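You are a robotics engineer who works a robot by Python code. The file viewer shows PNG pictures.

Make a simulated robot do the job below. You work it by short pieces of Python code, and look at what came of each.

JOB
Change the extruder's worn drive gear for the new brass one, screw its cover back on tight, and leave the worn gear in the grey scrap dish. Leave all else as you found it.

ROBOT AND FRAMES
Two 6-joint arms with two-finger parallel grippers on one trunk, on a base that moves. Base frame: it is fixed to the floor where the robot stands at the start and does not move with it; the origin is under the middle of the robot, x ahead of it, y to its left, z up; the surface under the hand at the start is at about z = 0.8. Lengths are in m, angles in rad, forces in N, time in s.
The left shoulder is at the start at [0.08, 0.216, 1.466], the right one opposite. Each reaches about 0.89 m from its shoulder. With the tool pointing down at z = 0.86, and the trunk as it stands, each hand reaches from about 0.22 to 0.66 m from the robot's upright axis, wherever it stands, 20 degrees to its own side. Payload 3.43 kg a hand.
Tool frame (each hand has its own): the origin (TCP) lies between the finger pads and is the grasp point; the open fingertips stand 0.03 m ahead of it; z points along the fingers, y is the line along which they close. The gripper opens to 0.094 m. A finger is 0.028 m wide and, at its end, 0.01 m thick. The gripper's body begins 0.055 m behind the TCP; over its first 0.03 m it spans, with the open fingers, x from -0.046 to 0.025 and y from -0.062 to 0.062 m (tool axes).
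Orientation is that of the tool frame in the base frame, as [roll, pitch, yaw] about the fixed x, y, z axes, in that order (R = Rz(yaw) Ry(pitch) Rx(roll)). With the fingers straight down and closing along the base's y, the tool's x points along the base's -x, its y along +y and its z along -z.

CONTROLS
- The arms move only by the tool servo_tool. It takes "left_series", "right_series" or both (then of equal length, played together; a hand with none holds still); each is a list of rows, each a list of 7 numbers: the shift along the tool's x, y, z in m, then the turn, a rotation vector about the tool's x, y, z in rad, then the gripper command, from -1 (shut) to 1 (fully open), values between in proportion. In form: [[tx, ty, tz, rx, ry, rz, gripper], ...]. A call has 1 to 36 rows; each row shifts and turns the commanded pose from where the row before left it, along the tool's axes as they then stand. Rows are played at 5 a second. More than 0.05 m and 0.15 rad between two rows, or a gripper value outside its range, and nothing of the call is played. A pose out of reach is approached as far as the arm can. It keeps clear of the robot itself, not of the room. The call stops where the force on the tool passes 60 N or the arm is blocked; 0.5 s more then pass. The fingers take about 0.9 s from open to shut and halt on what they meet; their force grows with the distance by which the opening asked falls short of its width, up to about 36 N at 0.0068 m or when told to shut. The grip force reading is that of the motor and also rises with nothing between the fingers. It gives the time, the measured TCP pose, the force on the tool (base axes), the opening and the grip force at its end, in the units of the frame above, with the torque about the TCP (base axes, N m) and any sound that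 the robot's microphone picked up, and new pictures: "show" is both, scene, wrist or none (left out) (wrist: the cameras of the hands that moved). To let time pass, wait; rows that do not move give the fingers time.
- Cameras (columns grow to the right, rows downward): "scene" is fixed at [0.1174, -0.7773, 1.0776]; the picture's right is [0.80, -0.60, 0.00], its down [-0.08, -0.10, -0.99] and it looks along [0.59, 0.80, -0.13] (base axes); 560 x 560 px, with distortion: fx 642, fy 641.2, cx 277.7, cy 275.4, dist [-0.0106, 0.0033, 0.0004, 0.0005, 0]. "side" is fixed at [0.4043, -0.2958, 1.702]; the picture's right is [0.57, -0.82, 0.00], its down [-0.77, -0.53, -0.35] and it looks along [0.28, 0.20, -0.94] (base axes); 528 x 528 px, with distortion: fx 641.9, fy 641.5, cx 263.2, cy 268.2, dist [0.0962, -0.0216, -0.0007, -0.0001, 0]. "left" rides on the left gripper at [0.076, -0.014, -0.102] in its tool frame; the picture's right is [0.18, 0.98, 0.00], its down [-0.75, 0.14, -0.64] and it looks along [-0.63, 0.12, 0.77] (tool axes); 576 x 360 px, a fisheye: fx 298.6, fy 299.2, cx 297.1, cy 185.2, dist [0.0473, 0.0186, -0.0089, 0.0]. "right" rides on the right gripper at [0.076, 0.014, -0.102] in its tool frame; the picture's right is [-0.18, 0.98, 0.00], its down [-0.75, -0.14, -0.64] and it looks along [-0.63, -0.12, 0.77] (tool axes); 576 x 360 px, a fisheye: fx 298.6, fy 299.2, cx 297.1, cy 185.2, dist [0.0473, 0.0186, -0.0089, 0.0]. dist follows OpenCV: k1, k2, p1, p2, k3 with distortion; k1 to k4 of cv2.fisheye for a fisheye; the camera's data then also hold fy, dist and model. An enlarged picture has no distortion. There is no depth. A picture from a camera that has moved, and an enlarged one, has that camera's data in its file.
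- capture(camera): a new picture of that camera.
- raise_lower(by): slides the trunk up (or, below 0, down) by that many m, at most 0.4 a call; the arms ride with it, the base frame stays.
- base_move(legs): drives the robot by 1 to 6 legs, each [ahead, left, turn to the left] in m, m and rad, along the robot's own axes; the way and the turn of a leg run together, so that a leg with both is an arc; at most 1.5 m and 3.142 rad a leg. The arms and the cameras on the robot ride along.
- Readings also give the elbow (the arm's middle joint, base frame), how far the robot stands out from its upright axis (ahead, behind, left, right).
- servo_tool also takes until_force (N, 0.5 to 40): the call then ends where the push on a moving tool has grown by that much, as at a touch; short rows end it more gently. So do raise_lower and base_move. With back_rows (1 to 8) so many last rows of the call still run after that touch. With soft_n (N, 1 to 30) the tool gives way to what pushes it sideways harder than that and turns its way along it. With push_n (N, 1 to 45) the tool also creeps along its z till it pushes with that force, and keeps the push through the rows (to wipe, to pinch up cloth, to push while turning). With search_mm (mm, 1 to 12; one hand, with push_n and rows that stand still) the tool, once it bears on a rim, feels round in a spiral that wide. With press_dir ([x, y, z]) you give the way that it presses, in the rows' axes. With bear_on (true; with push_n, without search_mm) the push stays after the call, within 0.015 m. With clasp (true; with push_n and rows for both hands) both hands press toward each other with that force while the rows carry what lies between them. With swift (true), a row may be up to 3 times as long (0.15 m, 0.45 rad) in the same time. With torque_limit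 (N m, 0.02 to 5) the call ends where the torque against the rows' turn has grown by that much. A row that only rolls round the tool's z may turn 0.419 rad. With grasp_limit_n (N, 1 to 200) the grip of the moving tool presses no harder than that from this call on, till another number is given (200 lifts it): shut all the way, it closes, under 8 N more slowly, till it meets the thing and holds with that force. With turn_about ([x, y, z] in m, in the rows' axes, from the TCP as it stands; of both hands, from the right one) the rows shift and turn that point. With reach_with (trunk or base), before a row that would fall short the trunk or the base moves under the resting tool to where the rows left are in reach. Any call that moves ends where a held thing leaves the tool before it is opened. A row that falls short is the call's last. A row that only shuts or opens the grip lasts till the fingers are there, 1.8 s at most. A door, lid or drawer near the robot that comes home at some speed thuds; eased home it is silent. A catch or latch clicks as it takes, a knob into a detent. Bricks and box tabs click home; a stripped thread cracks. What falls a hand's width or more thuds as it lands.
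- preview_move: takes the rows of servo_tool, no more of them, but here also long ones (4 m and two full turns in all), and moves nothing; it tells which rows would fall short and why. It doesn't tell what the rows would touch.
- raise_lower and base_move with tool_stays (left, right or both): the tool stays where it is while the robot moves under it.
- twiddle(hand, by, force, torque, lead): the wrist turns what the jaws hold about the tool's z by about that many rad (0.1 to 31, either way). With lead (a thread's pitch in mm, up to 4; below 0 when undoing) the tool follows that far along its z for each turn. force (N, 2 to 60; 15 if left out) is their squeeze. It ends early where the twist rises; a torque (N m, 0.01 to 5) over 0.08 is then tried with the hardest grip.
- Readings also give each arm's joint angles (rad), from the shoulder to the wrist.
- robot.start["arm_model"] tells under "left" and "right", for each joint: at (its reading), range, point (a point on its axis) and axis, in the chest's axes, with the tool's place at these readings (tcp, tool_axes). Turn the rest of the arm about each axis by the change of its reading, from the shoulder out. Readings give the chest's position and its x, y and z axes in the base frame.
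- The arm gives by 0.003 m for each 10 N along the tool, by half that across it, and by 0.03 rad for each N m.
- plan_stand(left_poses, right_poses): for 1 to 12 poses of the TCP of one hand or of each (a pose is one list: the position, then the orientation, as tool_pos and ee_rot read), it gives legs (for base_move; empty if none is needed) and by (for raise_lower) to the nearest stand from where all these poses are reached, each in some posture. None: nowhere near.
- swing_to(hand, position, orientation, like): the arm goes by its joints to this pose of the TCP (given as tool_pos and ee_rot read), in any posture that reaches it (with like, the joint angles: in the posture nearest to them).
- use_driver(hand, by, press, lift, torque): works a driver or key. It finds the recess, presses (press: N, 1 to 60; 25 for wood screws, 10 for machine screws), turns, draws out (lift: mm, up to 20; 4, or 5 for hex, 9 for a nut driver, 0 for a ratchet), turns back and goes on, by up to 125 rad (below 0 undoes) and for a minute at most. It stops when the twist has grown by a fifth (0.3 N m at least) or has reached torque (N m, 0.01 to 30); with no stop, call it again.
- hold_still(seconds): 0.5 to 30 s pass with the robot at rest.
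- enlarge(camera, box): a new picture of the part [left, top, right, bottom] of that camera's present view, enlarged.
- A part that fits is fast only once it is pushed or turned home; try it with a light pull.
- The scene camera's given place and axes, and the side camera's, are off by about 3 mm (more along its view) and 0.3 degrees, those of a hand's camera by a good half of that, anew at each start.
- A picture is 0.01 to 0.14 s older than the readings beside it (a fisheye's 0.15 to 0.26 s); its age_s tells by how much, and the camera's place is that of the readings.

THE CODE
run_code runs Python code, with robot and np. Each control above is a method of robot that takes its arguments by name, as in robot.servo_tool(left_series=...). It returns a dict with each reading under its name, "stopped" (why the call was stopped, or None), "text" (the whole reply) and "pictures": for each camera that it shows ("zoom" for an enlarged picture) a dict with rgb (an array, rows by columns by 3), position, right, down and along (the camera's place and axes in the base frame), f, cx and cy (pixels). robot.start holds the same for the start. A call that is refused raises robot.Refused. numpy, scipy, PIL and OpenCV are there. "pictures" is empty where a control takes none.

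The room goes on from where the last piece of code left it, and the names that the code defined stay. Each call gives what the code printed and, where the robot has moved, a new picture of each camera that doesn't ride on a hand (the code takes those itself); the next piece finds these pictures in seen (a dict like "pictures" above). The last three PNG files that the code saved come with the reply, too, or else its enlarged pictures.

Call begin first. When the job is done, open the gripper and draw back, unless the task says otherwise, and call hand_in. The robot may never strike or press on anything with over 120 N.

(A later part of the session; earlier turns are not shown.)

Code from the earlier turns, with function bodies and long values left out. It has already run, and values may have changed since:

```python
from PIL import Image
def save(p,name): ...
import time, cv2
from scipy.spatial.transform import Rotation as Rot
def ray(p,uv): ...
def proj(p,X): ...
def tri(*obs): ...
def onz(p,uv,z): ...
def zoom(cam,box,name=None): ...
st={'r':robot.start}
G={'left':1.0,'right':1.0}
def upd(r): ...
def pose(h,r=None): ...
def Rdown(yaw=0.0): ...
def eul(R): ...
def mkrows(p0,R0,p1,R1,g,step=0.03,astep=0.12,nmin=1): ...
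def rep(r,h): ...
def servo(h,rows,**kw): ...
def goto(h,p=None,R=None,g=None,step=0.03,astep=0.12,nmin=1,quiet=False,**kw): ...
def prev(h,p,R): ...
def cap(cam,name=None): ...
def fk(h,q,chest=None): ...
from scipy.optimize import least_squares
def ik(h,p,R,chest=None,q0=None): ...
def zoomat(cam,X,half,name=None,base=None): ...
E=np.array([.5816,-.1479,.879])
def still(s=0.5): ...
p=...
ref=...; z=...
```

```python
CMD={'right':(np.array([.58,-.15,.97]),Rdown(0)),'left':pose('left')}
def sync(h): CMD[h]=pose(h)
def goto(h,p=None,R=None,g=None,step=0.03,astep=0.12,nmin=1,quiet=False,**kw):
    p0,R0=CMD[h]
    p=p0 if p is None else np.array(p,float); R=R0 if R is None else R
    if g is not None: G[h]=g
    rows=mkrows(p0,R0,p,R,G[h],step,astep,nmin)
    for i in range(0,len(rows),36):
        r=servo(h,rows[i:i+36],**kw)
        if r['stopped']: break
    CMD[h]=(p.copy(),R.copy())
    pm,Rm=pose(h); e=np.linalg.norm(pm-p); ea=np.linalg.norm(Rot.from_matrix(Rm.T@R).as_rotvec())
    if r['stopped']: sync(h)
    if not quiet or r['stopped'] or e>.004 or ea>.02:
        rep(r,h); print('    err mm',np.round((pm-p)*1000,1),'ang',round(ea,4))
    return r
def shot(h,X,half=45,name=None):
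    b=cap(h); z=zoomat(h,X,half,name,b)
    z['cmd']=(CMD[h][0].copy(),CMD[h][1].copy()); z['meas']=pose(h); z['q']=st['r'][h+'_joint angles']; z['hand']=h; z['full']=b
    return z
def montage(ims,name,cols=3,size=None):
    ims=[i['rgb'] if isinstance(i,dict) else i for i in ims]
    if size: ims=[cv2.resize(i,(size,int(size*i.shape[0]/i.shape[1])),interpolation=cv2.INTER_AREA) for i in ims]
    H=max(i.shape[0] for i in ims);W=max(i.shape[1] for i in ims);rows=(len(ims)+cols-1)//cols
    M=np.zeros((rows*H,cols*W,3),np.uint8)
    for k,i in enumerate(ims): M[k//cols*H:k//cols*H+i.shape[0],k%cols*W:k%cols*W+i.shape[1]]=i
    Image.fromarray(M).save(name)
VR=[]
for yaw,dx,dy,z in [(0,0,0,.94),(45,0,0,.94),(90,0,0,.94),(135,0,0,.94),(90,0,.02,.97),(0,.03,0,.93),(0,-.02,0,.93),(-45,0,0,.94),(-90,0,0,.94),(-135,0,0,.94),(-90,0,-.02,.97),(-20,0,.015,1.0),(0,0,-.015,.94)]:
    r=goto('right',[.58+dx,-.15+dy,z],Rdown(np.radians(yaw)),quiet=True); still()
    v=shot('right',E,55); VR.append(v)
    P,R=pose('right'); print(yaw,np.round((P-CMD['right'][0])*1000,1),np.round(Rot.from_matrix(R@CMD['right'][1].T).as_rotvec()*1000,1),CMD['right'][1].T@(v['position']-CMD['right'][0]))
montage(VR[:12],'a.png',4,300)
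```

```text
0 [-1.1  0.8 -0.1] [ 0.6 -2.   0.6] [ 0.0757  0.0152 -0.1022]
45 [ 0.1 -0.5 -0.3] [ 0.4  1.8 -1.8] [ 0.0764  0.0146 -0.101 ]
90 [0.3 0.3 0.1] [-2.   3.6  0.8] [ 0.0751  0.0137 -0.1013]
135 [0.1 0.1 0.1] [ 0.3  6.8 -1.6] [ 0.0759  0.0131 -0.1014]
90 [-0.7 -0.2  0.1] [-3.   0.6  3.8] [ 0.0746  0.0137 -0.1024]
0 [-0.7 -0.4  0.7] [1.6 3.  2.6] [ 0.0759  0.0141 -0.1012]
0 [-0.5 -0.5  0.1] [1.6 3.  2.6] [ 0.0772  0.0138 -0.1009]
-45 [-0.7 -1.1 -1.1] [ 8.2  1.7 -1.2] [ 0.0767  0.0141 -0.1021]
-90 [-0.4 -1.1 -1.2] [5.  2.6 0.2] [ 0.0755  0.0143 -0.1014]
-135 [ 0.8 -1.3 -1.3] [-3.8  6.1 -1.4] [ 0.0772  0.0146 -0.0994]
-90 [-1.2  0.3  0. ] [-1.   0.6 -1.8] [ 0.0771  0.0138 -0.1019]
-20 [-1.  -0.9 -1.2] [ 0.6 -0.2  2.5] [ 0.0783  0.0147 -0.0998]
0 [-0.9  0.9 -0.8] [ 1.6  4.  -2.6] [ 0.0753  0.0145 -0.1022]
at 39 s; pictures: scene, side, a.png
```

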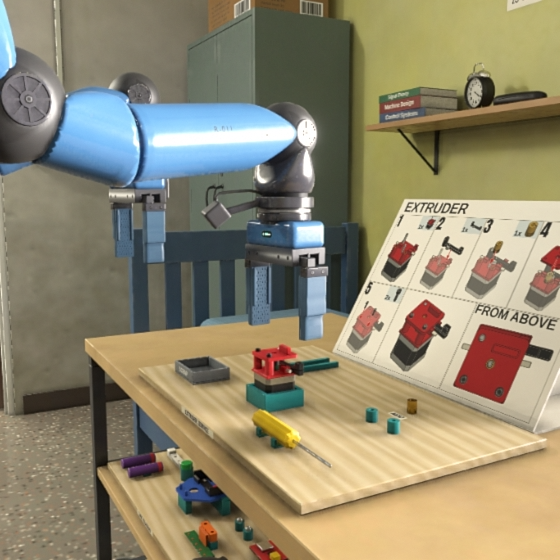

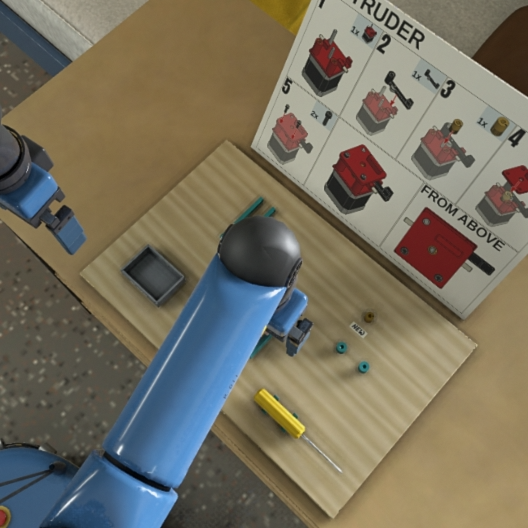

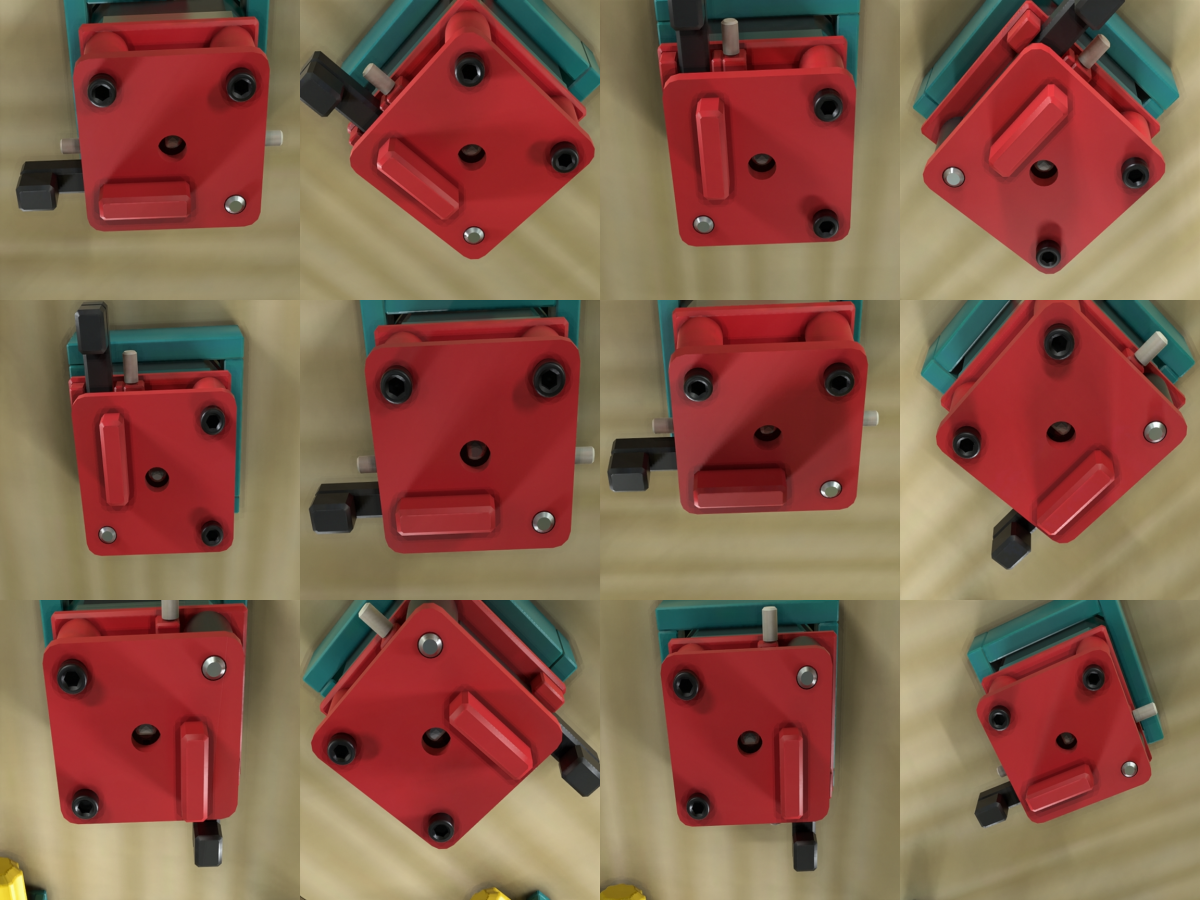

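```python
from scipy import ndimage as ndi
def redness(rgb):
    f=rgb.astype(float); return (f[...,0]-f[...,1])/(f[...,0]+f[...,1]+25)
def subcontour(F,thr,c,rmax,n=48,rmin=0,inside_low=True):
    # outermost/first crossing along radial lines from c
    out=[]
    rs=np.arange(rmin,rmax,0.25)
    for a in np.linspace(0,2*np.pi,n,endpoint=False):
        xs=c[0]+rs*np.cos(a);ys=c[1]+rs*np.sin(a)
        v=ndi.map_coordinates(F,[ys,xs],order=1,mode='nearest')
        if not inside_low: v=2*thr-v
        k=np.where((v[:-1]<thr)&(v[1:]>=thr))[0]
        if len(k):
            k=k[-1];t=(thr-v[k])/(v[k+1]-v[k]);r=rs[k]+.25*t
            out.append([c[0]+r*np.cos(a),c[1]+r*np.sin(a)])
    return np.array(out)
L0={'A':np.array([.5683,-.1305,.8815]),'B':np.array([.564,-.1612,.8815]),'H':np.array([.5816,-.1479,.879]),'P':np.array([.5984,-.1345,.879])}
def blobs(v,L=L0):
    F=ndi.gaussian_filter(redness(v['rgb']),0.8)
    m=F<0.27
    lab,n=ndi.label(m)
    cs=np.array(ndi.center_of_mass(m,lab,range(1,n+1)))[:,::-1];ar=ndi.sum(m,lab,range(1,n+1))
    out={}
    for k,X in L.items():
        uv=proj(v,X);sc=v['f']/((X-v['position'])@v['along'])*0.001
        ok=(ar>np.pi*(1.5*sc)**2)&(ar<np.pi*(4.2*sc)**2)
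        d=np.linalg.norm(cs-uv,axis=1)+1e4*(~ok);i=np.argmin(d)
        if d[i]<6*sc:
            out[k]=subcontour(F,0.27,cs[i],np.sqrt(ar[i]/np.pi)*1.35)
    return out
ims=[]
for v in VR:
    v['c']=blobs(v);im=v['rgb'].copy()
    for k,c in v['c'].items():
        for x,y in c: cv2.circle(im,(int(round(x)),int(round(y))),1,(0,255,0),-1)
    ims.append(im); print({k:len(c) for k,c in v['c'].items()})
montage([ims[0],ims[3],ims[8],ims[6]],'a.png',2)
```

```text
{'A': 48, 'B': 48, 'P': 48}
{'A': 48, 'B': 48, 'H': 44, 'P': 48}
{'A': 48, 'B': 48, 'H': 48, 'P': 48}
{'A': 48, 'B': 48, 'H': 48, 'P': 48}
{'A': 48, 'B': 48, 'H': 48, 'P': 48}
{'A': 48, 'B': 48, 'H': 48, 'P': 48}
{'A': 48, 'B': 48, 'P': 48}
{'A': 48, 'B': 48, 'P': 48}
{'A': 48, 'B': 48, 'P': 48}
{'A': 48, 'B': 48, 'H': 48, 'P': 48}
{'A': 48, 'B': 48, 'H': 48, 'P': 48}
{}
{'A': 48, 'B': 48, 'H': 46, 'P': 48}
at 39 s; pictures: a.png
```

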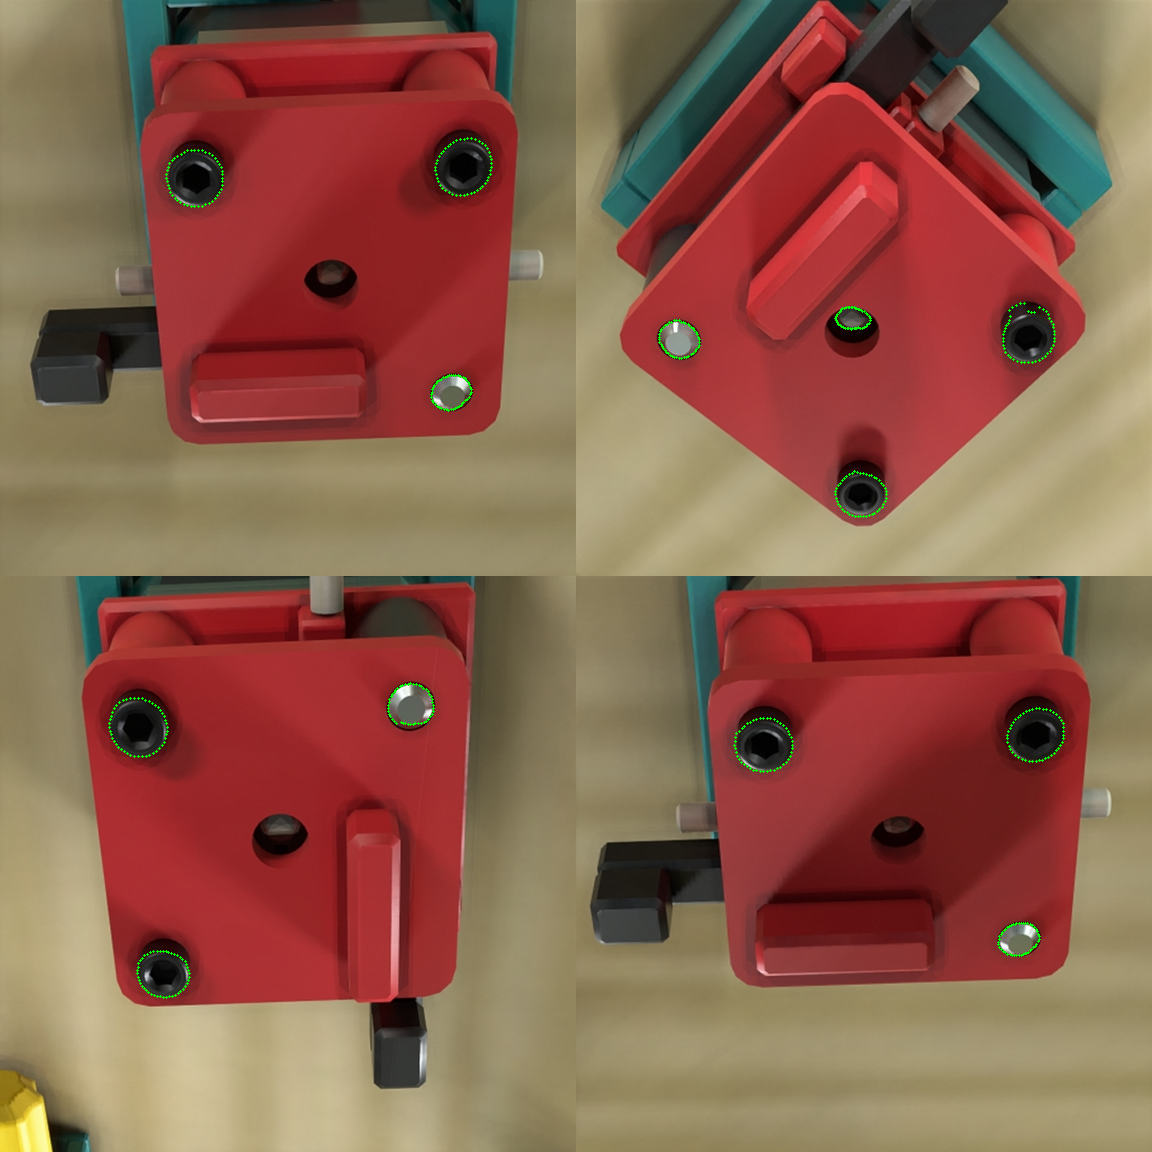

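```python
def ellc(c):
    c=np.array(c,np.float32)
    for it in range(4):
        (x,y),(a,b),t=cv2.fitEllipse(c);t=np.radians(t)
        d=c-[x,y];u=d@[np.cos(t),np.sin(t)];w=d@[-np.sin(t),np.cos(t)]
        e=np.abs(np.hypot(u/a*2,w/b*2)-1)
        c=c[e<=max(np.percentile(e,85),0.01)]
    return np.array([x,y])
def camR(v): return np.array([v['right'],v['down'],v['along']]).T
def nominal(V):
    ps=[v['meas'][1].T@(v['position']-v['meas'][0]) for v in V];Rs=Rot.from_matrix([v['meas'][1].T@camR(v) for v in V])
    return np.mean(ps,0),Rs.mean().as_matrix(),np.std(ps,0),np.std((Rs*Rs.mean().inv()).as_rotvec(),0)
print(nominal(VR))
NOM={'right':nominal(VR)[:2]}
def toolest(v):
    # best guess of the tool pose from the TCP reading and the camera reading
    tp,tR=NOM[v['hand']]
    R1=camR(v)@tR.T; R2=v['meas'][1]
    R=Rot.from_matrix([R1,R2]).mean([3,1]).as_matrix()
    p=(v['position']-R@tp+v['meas'][0])/2
    return p,R
for v in VR:
    v['uv']={k:ellc(c) for k,c in v['c'].items() if k in 'ABP'}
def bundle(Vs,keys,Linit,fixL=None):
    hands=sorted({v['hand'] for v in Vs});Vs=[v for v in Vs if v['uv']]
    T=[toolest(v) for v in Vs];nh=len(hands);nk=len(keys)
    def unpack(x):
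        he={h:(NOM[h][0]+x[6*i:6*i+3],NOM[h][1]@Rot.from_rotvec(x[6*i+3:6*i+6]).as_matrix()) for i,h in enumerate(hands)}
        L={k:Linit[k]+x[6*nh+3*i:6*nh+3*i+3] for i,k in enumerate(keys)}
        return he,L,x[6*nh+3*nk:].reshape(-1,6)
    def f(x,det=False):
        he,L,D=unpack(x);res=[];pix=[]
        for v,(p,R),d in zip(Vs,T,D):
            R=Rot.from_rotvec(d[3:]).as_matrix()@R;p=p+d[:3]
            cp=p+R@he[v['hand']][0];cR=R@he[v['hand']][1]
            for k,uv in v['uv'].items():
                c=cR.T@(L[k]-cp);pix+=list(np.array([v['cx'],v['cy']])+v['f']*c[:2]/c[2]-uv)
            res+=list(d[:3]/.0004)+list(d[3:]/.0012)
        for i in range(nh): res+=list(x[6*i:6*i+3]/.002)+list(x[6*i+3:6*i+6]/.003)
        if det: return np.array(pix)
        return np.r_[np.array(pix)/0.7,res]
    s=least_squares(f,np.zeros(6*nh+3*nk+6*len(Vs)),x_scale=.001,loss='soft_l1',f_scale=2)
    he,L,D=unpack(s.x);cov=np.linalg.inv(s.jac.T@s.jac)
    print('pix rms',f(s.x,True).std(),'mount',s.x[:6*nh]*1000,'sd',np.sqrt(np.diag(cov))[:6*nh+3]*1000)
    print('view dev rms',D.std(0)*1000)
    for v,(p,R),d in zip(Vs,T,D): v['tool']=(p+d[:3],Rot.from_rotvec(d[3:]).as_matrix()@R)
    return he,L
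HE,L=bundle(VR,'ABP',L0)
print(L, np.linalg.norm(L['A']-L['B']))
for v in VR:
    if 'tool' in v: print(np.round((v['tool'][0]-v['cmd'][0])*1000,2),np.round(Rot.from_matrix(v['tool'][1]@v['cmd'][1].T).as_rotvec()*1000,1))
```

```text
(array([ 0.0761,  0.0145, -0.1016]), array([[-0.1847, -0.7534, -0.631 ],
       [ 0.9828, -0.1418, -0.1184],
       [-0.0003, -0.642 ,  0.7667]]), array([0.0011, 0.0009, 0.0008]), array([0.0019, 0.0017, 0.0014]))
pix rms 0.28053156473043445 mount [ 2.0457 -0.6919  0.0714 -0.251   0.7041  1.4302] sd [0.682  0.4538 1.998  2.1709 2.4771 2.6281 0.1773 0.2336 2.3662]
view dev rms [0.2844 0.2453 0.2322 0.2204 0.1664 0.2272]
{'A': array([ 0.5678, -0.126 ,  0.8755]), 'B': array([ 0.5634, -0.157 ,  0.8753]), 'P': array([ 0.5988, -0.1305,  0.872 ])} 0.03134005668388928
[0.1  0.47 0.58] [-0.4 -0.7  1. ]
[-0.38 -0.41 -0.28] [ 0.3  4.1 -1.4]
[ 0.44  0.48 -0.14] [-3.6  5.1  1.5]
[ 0.33  0.32 -0.24] [ 1.3  6.2 -1.4]
[-0.33  0.81  0.44] [-1.7 -0.6  4.3]
[-0.76  0.15 -0.27] [3.3 2.3 1.7]
[-0.72 -0.09 -0.22] [3.3 1.6 2.3]
[-0.63 -0.32 -0.62] [4.5 2.5 1.2]
[-0.22 -0.27 -0.94] [ 5.2  2.5 -0.3]
[-0.11 -0.19 -1.25] [-2.9  5.6 -2.2]
[-0.9   0.5  -0.02] [ 0.1 -0.7 -1.6]
[-0.36  0.19 -0.47] [ 0.7  4.1 -3.1]
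at 39 s; pictures: none, as the robot has not moved
```

```python
E=np.array([.581,-.1435,.873])
def tilt(yaw,rx,ry): return Rot.from_euler('xy',np.radians([rx,ry])).as_matrix()@Rdown(np.radians(yaw))
L1={'A':L['A'],'B':L['B'],'P':L['P']}
for yaw,rx,ry,d in [(0,0,-30,.09),(0,30,-10,.10),(0,0,15,.09),(0,-30,-10,.10),(-70,-30,0,.10),(-70,0,-30,.10),(-70,25,0,.10),(60,25,0,.10),(60,0,-30,.10),(60,-25,0,.10),(0,0,0,.13)]:
    R=tilt(yaw,rx,ry);p=E-R[:,2]*d
    q,e=ik('right',p,R)
    if e>0.5: print('skip',yaw,rx,ry,q,e);continue
    r=goto('right',p,R,quiet=True); still()
    if r['stopped']: break
    v=shot('right',E,55); VR.append(v)
    v['c']=blobs(v,L1); v['uv']={k:ellc(c) for k,c in v['c'].items() if len(c)>30}; print(yaw,rx,ry,list(v['uv']),q)
montage(VR[13:],'a.png',4,300)
HE,L=bundle(VR,'ABP',L1)
print(L, np.linalg.norm(L['A']-L['B']))
```

```text
0 0 -30 ['A', 'B', 'P'] [-0.2008  0.0155  0.      1.7501 -0.1052 -1.2526  0.2075]
0 30 -10 ['A', 'B', 'P'] [ 0.1745  0.2976  0.      1.3999  0.5457 -1.6179 -0.1726]
0 0 15 ['A', 'B', 'P'] [-0.1246  0.7238  0.      0.7723  0.0327 -1.7561  0.1265]
0 -30 -10 ['A', 'B', 'P'] [-0.4576  0.4393  0.      1.1817 -0.5461 -1.6999  0.4543]
-70 -30 0 ['A', 'P'] [-0.4205  0.5911  0.      0.9418 -0.4817 -1.7429  1.6091]
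-70 0 -30 ['A', 'B', 'P'] [-0.2032  0.0015  0.      1.7889 -0.1056 -1.2775  1.429 ]
-70 25 0 ['A', 'B', 'P'] [ 0.1119  0.43    0.      1.2485  0.4382 -1.7158  1.1661]
60 25 0 ['B', 'P'] [ 0.1114  0.4268  0.      1.2539  0.4384 -1.7176 -1.1015]
60 0 -30 ['A', 'B', 'P'] [-0.2058  0.0023  0.      1.7897 -0.1069 -1.2793 -0.8375]
60 -25 0 ['A', 'B', 'P'] [-0.3812  0.5513  0.      1.0516 -0.4107 -1.7582 -0.7117]
0 0 0 ['A', 'B', 'P'] [-0.1404  0.4479  0.      1.4038 -0.     -1.8519  0.1405]
pix rms 0.7542903429370839 mount [ 1.4771 -0.8786 -2.7265 -0.0849  1.8866 -1.1447] sd [0.5322 0.3877 1.0433 1.7708 2.1667 2.2625 0.1418 0.1676 0.3433]
view dev rms [0.3065 0.3687 0.2792 0.2785 0.4104 0.3962]
{'A': array([ 0.5681, -0.1262,  0.8792]), 'B': array([ 0.5637, -0.157 ,  0.879 ]), 'P': array([ 0.5987, -0.1306,  0.8763])} 0.031142030331894686
at 66 s; pictures: scene, side, a.png
```

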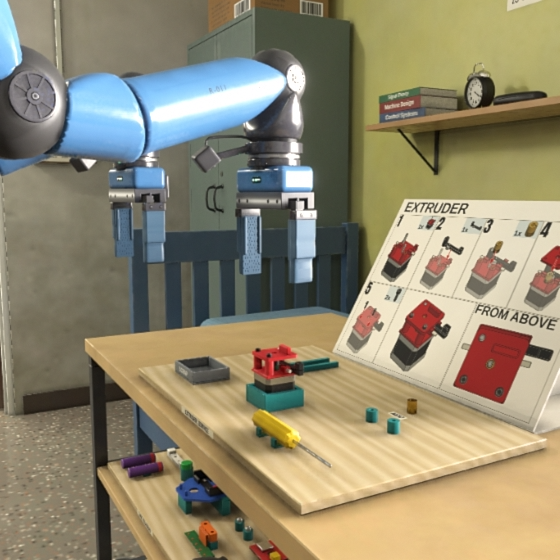

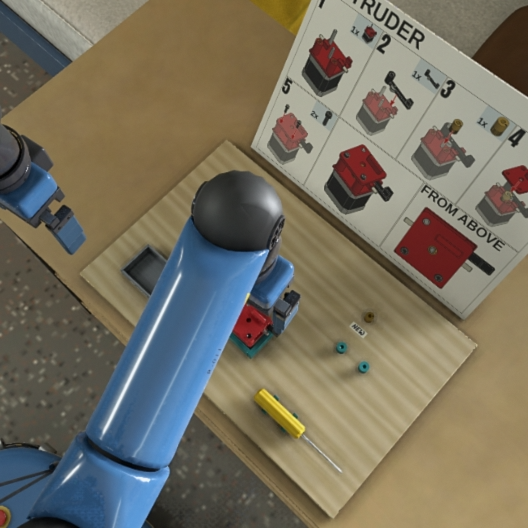

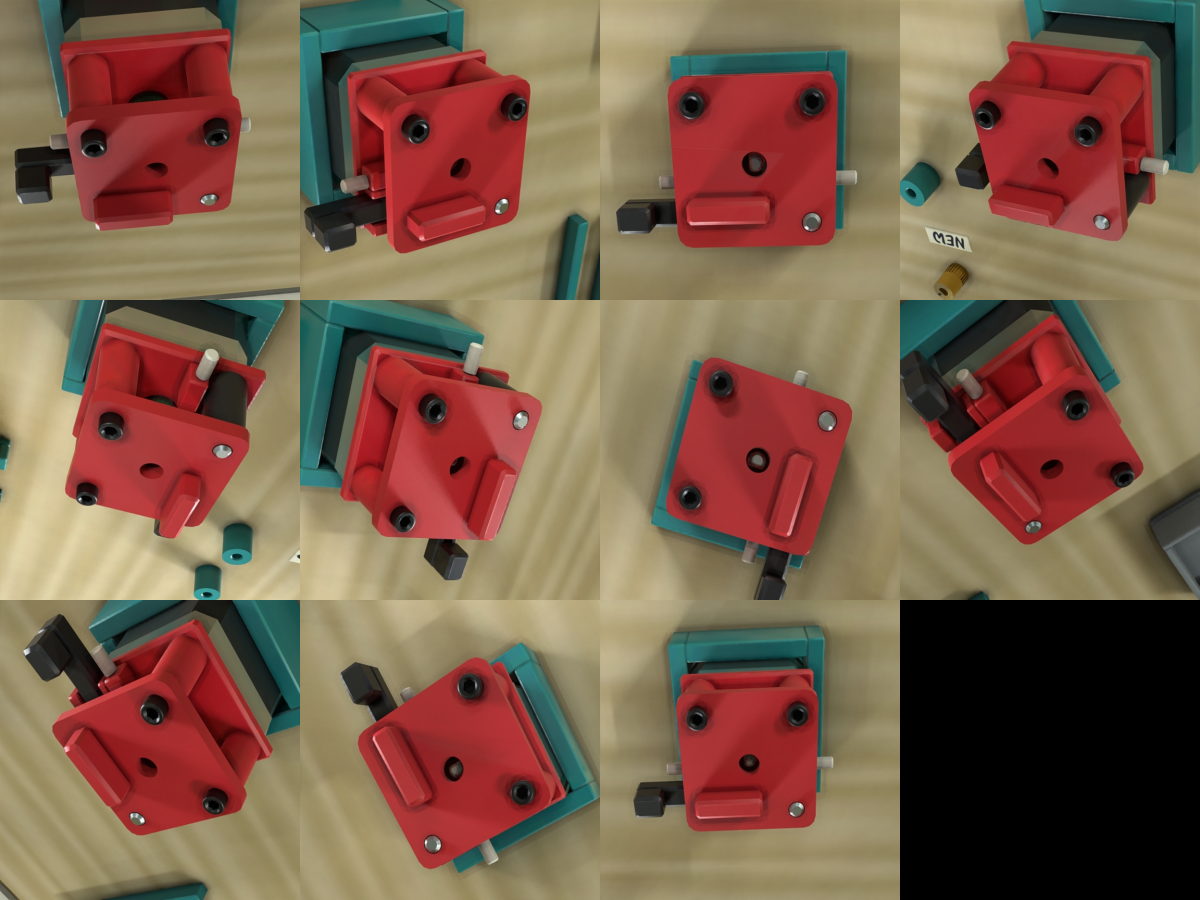

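```python
def fix(v,tool=None):
    h=v['hand'];p,R=tool or v.get('tool') or toolest(v)
    w=dict(v);w['position']=p+R@HE[h][0];cR=R@HE[h][1];w['right'],w['down'],w['along']=cR[:,0],cR[:,1],cR[:,2]
    w['tool']=(p,R)
    if 'full' in v:
        f=dict(v['full']);f.update({k:w[k] for k in ['position','right','down','along']});w['full']=f
    return w
def look(h,X,half=45,name=None): return fix(shot(h,X,half,name))
def ortho(v,c,z,half=.03,res=.0001,grid=None):
    # top view as seen by the robot: up = +x, left = +y
    hx,hy=(half,half) if np.isscalar(half) else half
    xs=c[0]+hx-np.arange(int(2*hx/res))*res;ys=c[1]+hy-np.arange(int(2*hy/res))*res
    X,Y=np.meshgrid(xs,ys,indexing='ij');uv=proj(v,np.stack([X.ravel(),Y.ravel(),np.full(X.size,z)],1)).reshape(X.shape+(2,)).astype(np.float32)
    return cv2.remap(v['rgb'],uv[...,0],uv[...,1],cv2.INTER_LINEAR)
D0=np.array([.505,-.275,.823])
goto('right',[.55,-.275,.93],Rdown(0)); still()
d1=look('right',D0,140,'a.png')
goto('right',[.51,-.29,.93],Rdown(np.radians(80))); still()
d2=look('right',D0,120,'b.png')
goto('right',[.50,-.26,.93],Rdown(np.radians(-20))); still()
d3=look('right',D0,140,'c.png')
```

```text
right pos [ 0.5486 -0.2765  0.9287] rot [ 3.14  -0.001 -3.139] F [-0.1, -0.2, 0.4] T [0.0, 0.06, -0.02] open 0.0941 gf 0.0 stop None
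    err mm [-1.4 -1.5 -1.3] ang 0.0032
right pos [ 0.5089 -0.2893  0.9289] rot [ 3.14   0.003 -1.745] F [0.7, -0.4, 0.2] T [-0.01, 0.01, 0.01] open 0.0941 gf 0.0 stop None
    err mm [-1.1  0.7 -1.1] ang 0.0034
right pos [ 0.4993 -0.2594  0.9291] rot [-3.137 -0.001  2.789] F [-0.7, 0.5, -0.2] T [0.0, 0.01, 0.03] open 0.0941 gf 0.0 stop None
    err mm [-0.7  0.6 -0.9] ang 0.0059
at 76 s; pictures: scene, side, a.png, b.png, c.png
```

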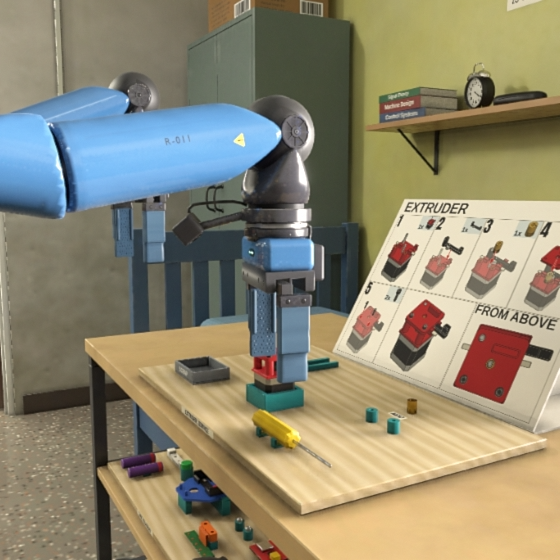

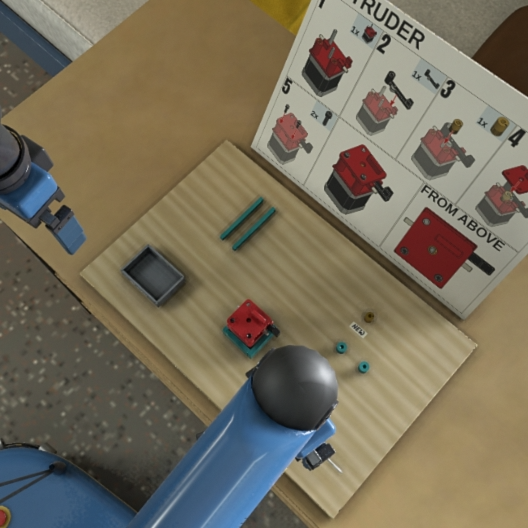

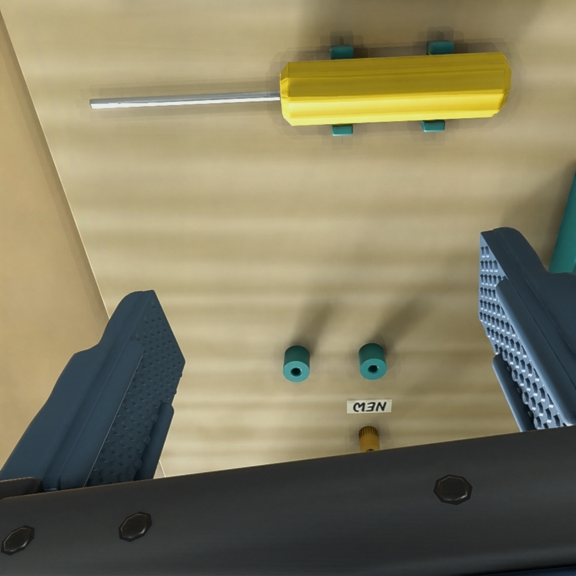

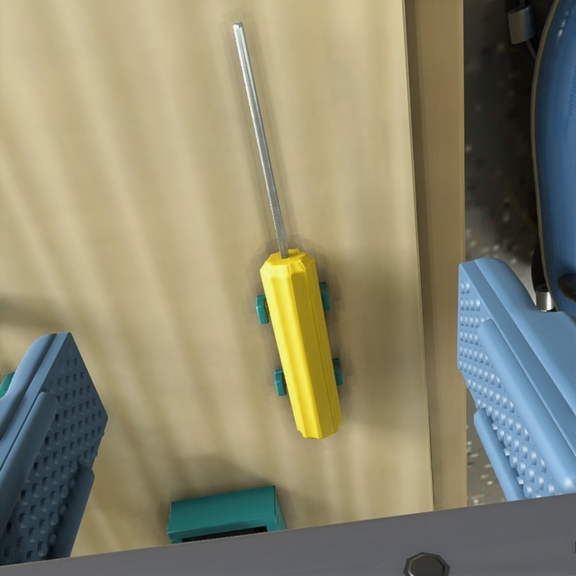

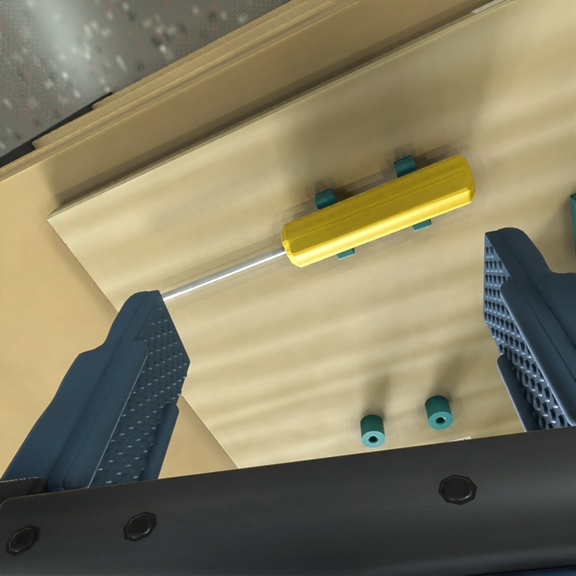

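```python
tip=tri((d1,(90,104)),(d2,(238,24)));root=tri((d1,(281,96)),(d2,(284,256)),(d3,(284,252)))
print(tip,root)
print('h1',tri((d1,(373,369)),(d3,(440,420))),'h2',tri((d1,(296,371)),(d3,(373,439))))
print('crad1 far',tri((d1,(343,130)),(d2,(262,309)),(d3,(346,254))),'crad2 far',tri((d1,(434,126)),(d2,(280,383)),(d3,(422,226))))
print('board corner',onz(d3,(48,217),.81))
c=[.505,-.275]
ims=[ortho(v,c,root[0][2],(.03,.09),.0002) for v in (d1,d2,d3)]
montage(ims,'a.png',1)
```

```text
(array([ 0.4939, -0.3498,  0.8241]), [0.38, 0.38]) (array([ 0.5042, -0.2818,  0.8255]), [0.82, 0.76, 0.78])
h1 (array([ 0.6336, -0.2619,  0.8244]), [0.4, 0.4]) h2 (array([ 0.6268, -0.3009,  0.8257]), [0.51, 0.51])
crad1 far (array([ 0.5211, -0.2612,  0.8172]), [0.43, 1.73, 1.68]) crad2 far (array([ 0.526 , -0.2265,  0.8177]), [0.38, 1.79, 1.88])
board corner [ 0.4432 -0.3686  0.81  ]
at 76 s; pictures: a.png
```

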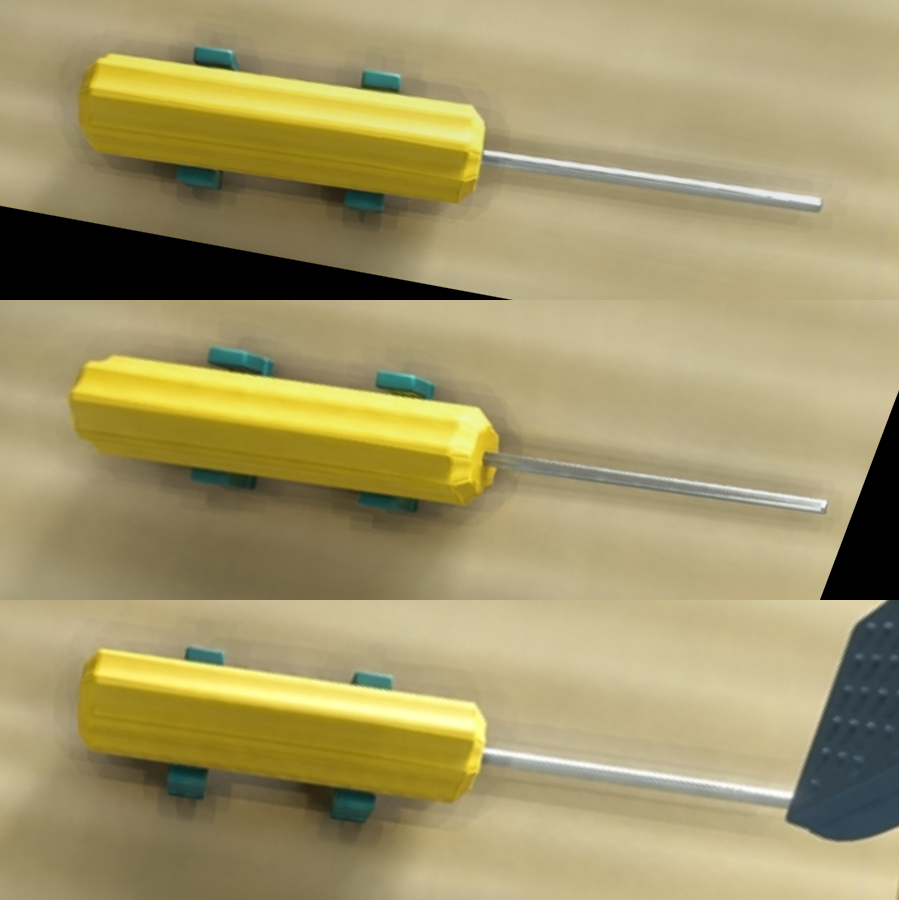

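```python
goto('right',[.46,-.42,1.0],Rdown(0))
L1=dict(L); E=np.array([.58125,-.1438,.876])
VL=[]
goto('left',[.55,-.10,1.0],Rdown(0))
for yaw,rx,ry,d in [(0,0,0,.12),(0,0,0,.07),(-45,0,0,.07),(-90,0,0,.07),(-140,0,0,.07),(-180,0,0,.08),(-90,-25,-15,.1),(-90,0,-30,.10),(-90,20,0,.10),(0,-30,0,.10),(0,0,-30,.09),(0,15,-15,.10),(45,0,0,.08),(80,0,0,.08),(80,-25,-15,.1),(0,0,0,.13)]:
    R=tilt(yaw,rx,ry);p=E-R[:,2]*d
    q,e=ik('left',p,R)
    if e>0.5 or q[3]<.35: print('skip',yaw,rx,ry,q,e);continue
    r=goto('left',p,R,quiet=True); still()
    if r['stopped']: break
    v=shot('left',E,55); VL.append(v)
    v['c']=blobs(v,L1); v['uv']={k:ellc(c) for k,c in v['c'].items() if len(c)>30}; print(yaw,rx,ry,list(v['uv']),q)
montage(VL,'a.png',5,240)
print(nominal(VL)); NOM['left']=nominal(VL)[:2]; NOM['right']=nominal(VR)[:2]
HE,L=bundle(VL,'ABP',L1);print(L, np.linalg.norm(L['A']-L['B']))
HE,L=bundle(VR+VL,'ABP',L1)
print(L, np.linalg.norm(L['A']-L['B']))
```

```text
right pos [ 0.4589 -0.4205  0.9993] rot [ 3.135 -0.001  3.136] F [0.0, -0.6, 0.3] T [-0.03, 0.01, 0.01] open 0.0941 gf 0.1 stop None
    err mm [-1.1 -0.5 -0.7] ang 0.0087
left pos [ 0.5485 -0.1004  0.9998] rot [3.14  0.    3.141] F [0.4, 0.2, 0.2] T [0.01, -0.02, -0.01] open 0.0938 gf 0.1 stop None
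    err mm [-1.5 -0.4 -0.2] ang 0.0017
0 0 0 ['A', 'B', 'P'] [-0.6208  0.8886  0.      0.5908  0.0001 -1.4798  0.6208]
skip 0 0 0 [-0.62    0.9931  0.      0.2174  0.0001 -1.1899  0.62  ] 6.3
skip -45 0 0 [-0.6201  0.9931  0.      0.2174  0.0001 -1.1899 -0.1654] 6.3
skip -90 0 0 [-0.6201  0.9931  0.      0.2174  0.0001 -1.1899 -0.9508] 6.3
skip -140 0 0 [-0.6201  0.9931  0.      0.2174  0.0001 -1.1899 -1.8234] 6.3
skip -180 0 0 [-0.4631  1.0401  0.      0.0349  0.4289 -1.0113  3.002 ] 110.9
-90 -25 -15 ['A', 'P'] [-0.4899  0.3767  0.      1.3095  0.2791 -1.264  -1.1667]
-90 0 -30 ['A', 'B', 'P'] [-0.7984  0.4204  0.      1.2331 -0.3816 -1.2913 -0.7339]
skip -90 20 0 [-0.7414  1.0397  0.      0.2175 -0.2507 -1.3441 -0.7809] 45.1
0 -30 0 ['A', 'B', 'P'] [-0.3893  0.5666  0.      0.993   0.4917 -1.3703  0.3361]
0 0 -30 ['A', 'B', 'P'] [-0.7953  0.4284  0.      1.1941 -0.3841 -1.2614  0.846 ]
skip 0 15 -15 [-0.8001  0.9445  0.      0.3499 -0.3797 -1.3252  0.9338] 0.0
skip 45 0 0 [-0.6215  1.0098  0.      0.2174  0.0001 -1.2177  1.4068] 2.9
skip 80 0 0 [-0.6215  1.0097  0.      0.2174  0.0001 -1.2177  2.0177] 2.9
80 -25 -15 ['A', 'B', 'P'] [-0.4918  0.3783  0.      1.3111  0.278  -1.2665  1.8032]
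0 0 0 ['A', 'B', 'P'] [-0.6221  0.8726  0.      0.6582  0.0001 -1.5312  0.6221]
(array([ 0.0758, -0.0143, -0.1022]), array([[ 0.1839, -0.7537, -0.6309],
       [ 0.9829,  0.1414,  0.1176],
       [ 0.0005, -0.6418,  0.7669]]), array([0.0014, 0.0005, 0.0005]), array([0.0011, 0.0009, 0.0013]))
pix rms 0.7366021241329813 mount [-0.082  -0.5232  0.9631  1.0237  1.4385  0.6697] sd [0.8765 0.5925 1.8247 2.5342 2.6705 2.7973 0.2855 0.3116 0.5685]
view dev rms [0.2477 0.288  0.2397 0.2265 0.5259 0.3904]
{'A': array([ 0.5684, -0.1271,  0.8808]), 'B': array([ 0.5639, -0.158 ,  0.8808]), 'P': array([ 0.5989, -0.1316,  0.8786])} 0.03117655522660034
pix rms 0.7823858056920837 mount [-0.3766  0.0681  1.7828  3.1961  1.9078 -0.4777  1.6707 -0.9525 -3.4141
 -1.2123  1.4573 -0.737 ] sd [0.6495 0.5483 1.0686 2.601  2.3358 2.1088 0.4974 0.3657 0.9172 1.7807
 1.8868 1.8423 0.1286 0.1503 0.2971]
view dev rms [0.4109 0.4533 0.3688 0.3152 0.516  0.378 ]
{'A': array([ 0.5681, -0.1264,  0.8801]), 'B': array([ 0.5637, -0.1572,  0.88  ]), 'P': array([ 0.5988, -0.1309,  0.8773])} 0.031149851317503224
at 100 s; pictures: scene, side, a.png
```

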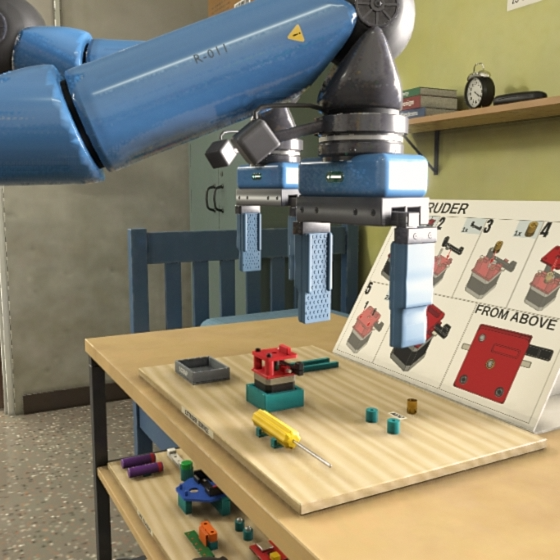

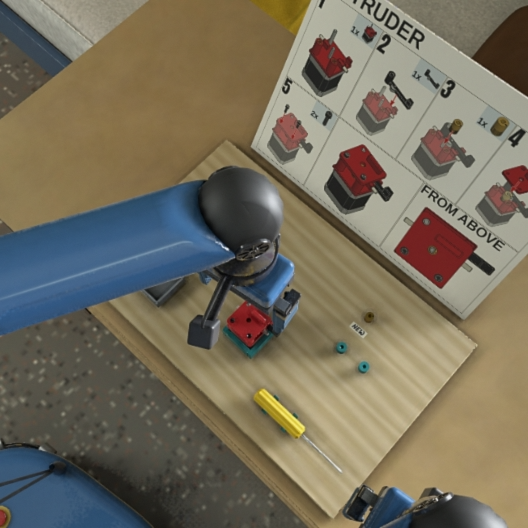

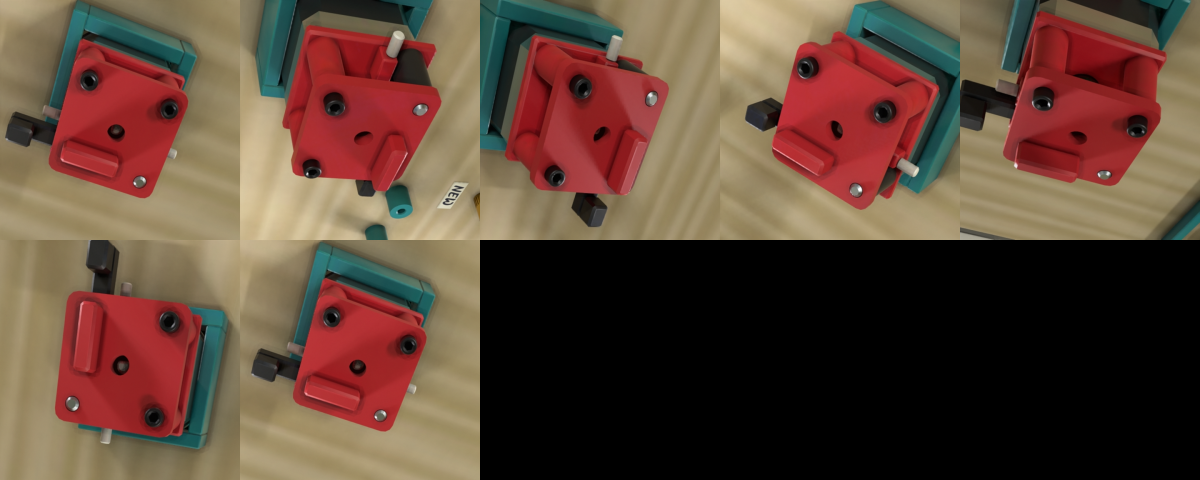

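```python
print(st['r']['chest position'])
def trunk(by):
    r=upd(robot.raise_lower(by=float(by)))
    for h in CMD: CMD[h]=(CMD[h][0]+[0,0,by],CMD[h][1])
    print('chest',r['chest position'],r['stopped'],[np.round((pose(h)[0]-CMD[h][0])*1000,1) for h in CMD])
goto('right',[.50,-.42,1.02],Rdown(0),quiet=True); goto('left',[.58,-.14,1.03],Rdown(0),quiet=True)
trunk(1.41-st['r']['chest position'][2])
L1=dict(L)
for yaw,rx,ry,d in [(0,0,0,.07),(-45,0,0,.07),(-90,0,0,.07),(-140,0,0,.07),(-90,0,0,.11),(45,0,0,.07),(90,0,0,.07),(120,0,0,.08),(0,0,0,.13)]:
    R=tilt(yaw,rx,ry);p=E-R[:,2]*d
    q,e=ik('left',p,R)
    if e>0.5 or q[3]<.35: print('skip',yaw,rx,ry,q,e);continue
    r=goto('left',p,R,quiet=True); still()
    if r['stopped']: break
    v=shot('left',E,55); VL.append(v)
    v['c']=blobs(v,L1); v['uv']={k:ellc(c) for k,c in v['c'].items() if len(c)>30}; print(yaw,rx,ry,list(v['uv']),q)
NOM['left']=nominal(VL)[:2]
HE,L=bundle(VL,'ABP',L1);print(L, np.linalg.norm(L['A']-L['B']))
HE,L=bundle(VR+VL,'ABP',L1)
print(L, np.linalg.norm(L['A']-L['B']))
print(st['r']['chest position'])
```

```text
[-0.0001, 0.0001, 1.4649]
chest [0.0003, 0.0005, 1.4103] None [array([-1.2, -0.5, -1.2]), array([ 0.5, -0.4,  1.3])]
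0 0 0 ['A', 'B', 'P'] [-0.6227  0.8772  0.      0.6322  0.0001 -1.5097  0.6227]
-45 0 0 ['A', 'B', 'P'] [-0.6214  0.8718  0.      0.6416  0.0001 -1.5138 -0.164 ]
-90 0 0 ['A', 'B', 'P'] [-0.6212  0.8719  0.      0.6415  0.0001 -1.5138 -0.9496]
-140 0 0 ['A', 'B', 'P'] [-0.6212  0.8727  0.      0.64    0.0001 -1.513  -1.8223]
-90 0 0 ['A', 'B', 'P'] [-0.6212  0.8502  0.      0.8094  0.0001 -1.66   -0.9496]
45 0 0 ['A', 'B', 'P'] [-0.6212  0.8722  0.      0.6409  0.0001 -1.5135  1.4066]
90 0 0 ['A', 'B', 'P'] [-0.6212  0.8721  0.      0.6411  0.0001 -1.5136  2.192 ]
120 0 0 ['A', 'B', 'P'] [-0.6212  0.8624  0.      0.6917  0.0001 -1.5544  2.7156]
0 0 0 ['A', 'B', 'P'] [-0.6212  0.8503  0.      0.8718  0.0001 -1.7225  0.6213]
pix rms 0.8165886267026858 mount [-0.9629 -0.3702  1.6173  3.9932  1.4022  0.3492] sd [0.6595 0.4545 1.3042 2.1936 2.3765 2.515  0.1689 0.1823 0.4496]
view dev rms [0.2927 0.3429 0.1911 0.2213 0.4103 0.2733]
{'A': array([ 0.5682, -0.1269,  0.8814]), 'B': array([ 0.5638, -0.1577,  0.8813]), 'P': array([ 0.5989, -0.1314,  0.8783])} 0.03104333797751764
pix rms 0.7785650951051936 mount [-0.7644 -0.5271  2.807   3.2758  2.6667  0.5248  1.1833 -1.0289 -3.1485
  0.3497  1.0395 -0.6875] sd [0.5091 0.4376 0.8881 2.0719 2.1149 1.8788 0.4586 0.3581 0.8501 1.7077
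 1.8443 1.8159 0.1117 0.128  0.296 ]
view dev rms [0.3874 0.4956 0.2898 0.3079 0.4581 0.3557]
{'A': array([ 0.5682, -0.1266,  0.8802]), 'B': array([ 0.5638, -0.1573,  0.88  ]), 'P': array([ 0.5988, -0.1311,  0.8772])} 0.031070725896498397
[0.0004, -0.0007, 1.4106]
at 127 s; pictures: scene, side, 229_zoom.png, 233_zoom.png, 237_zoom.png
```

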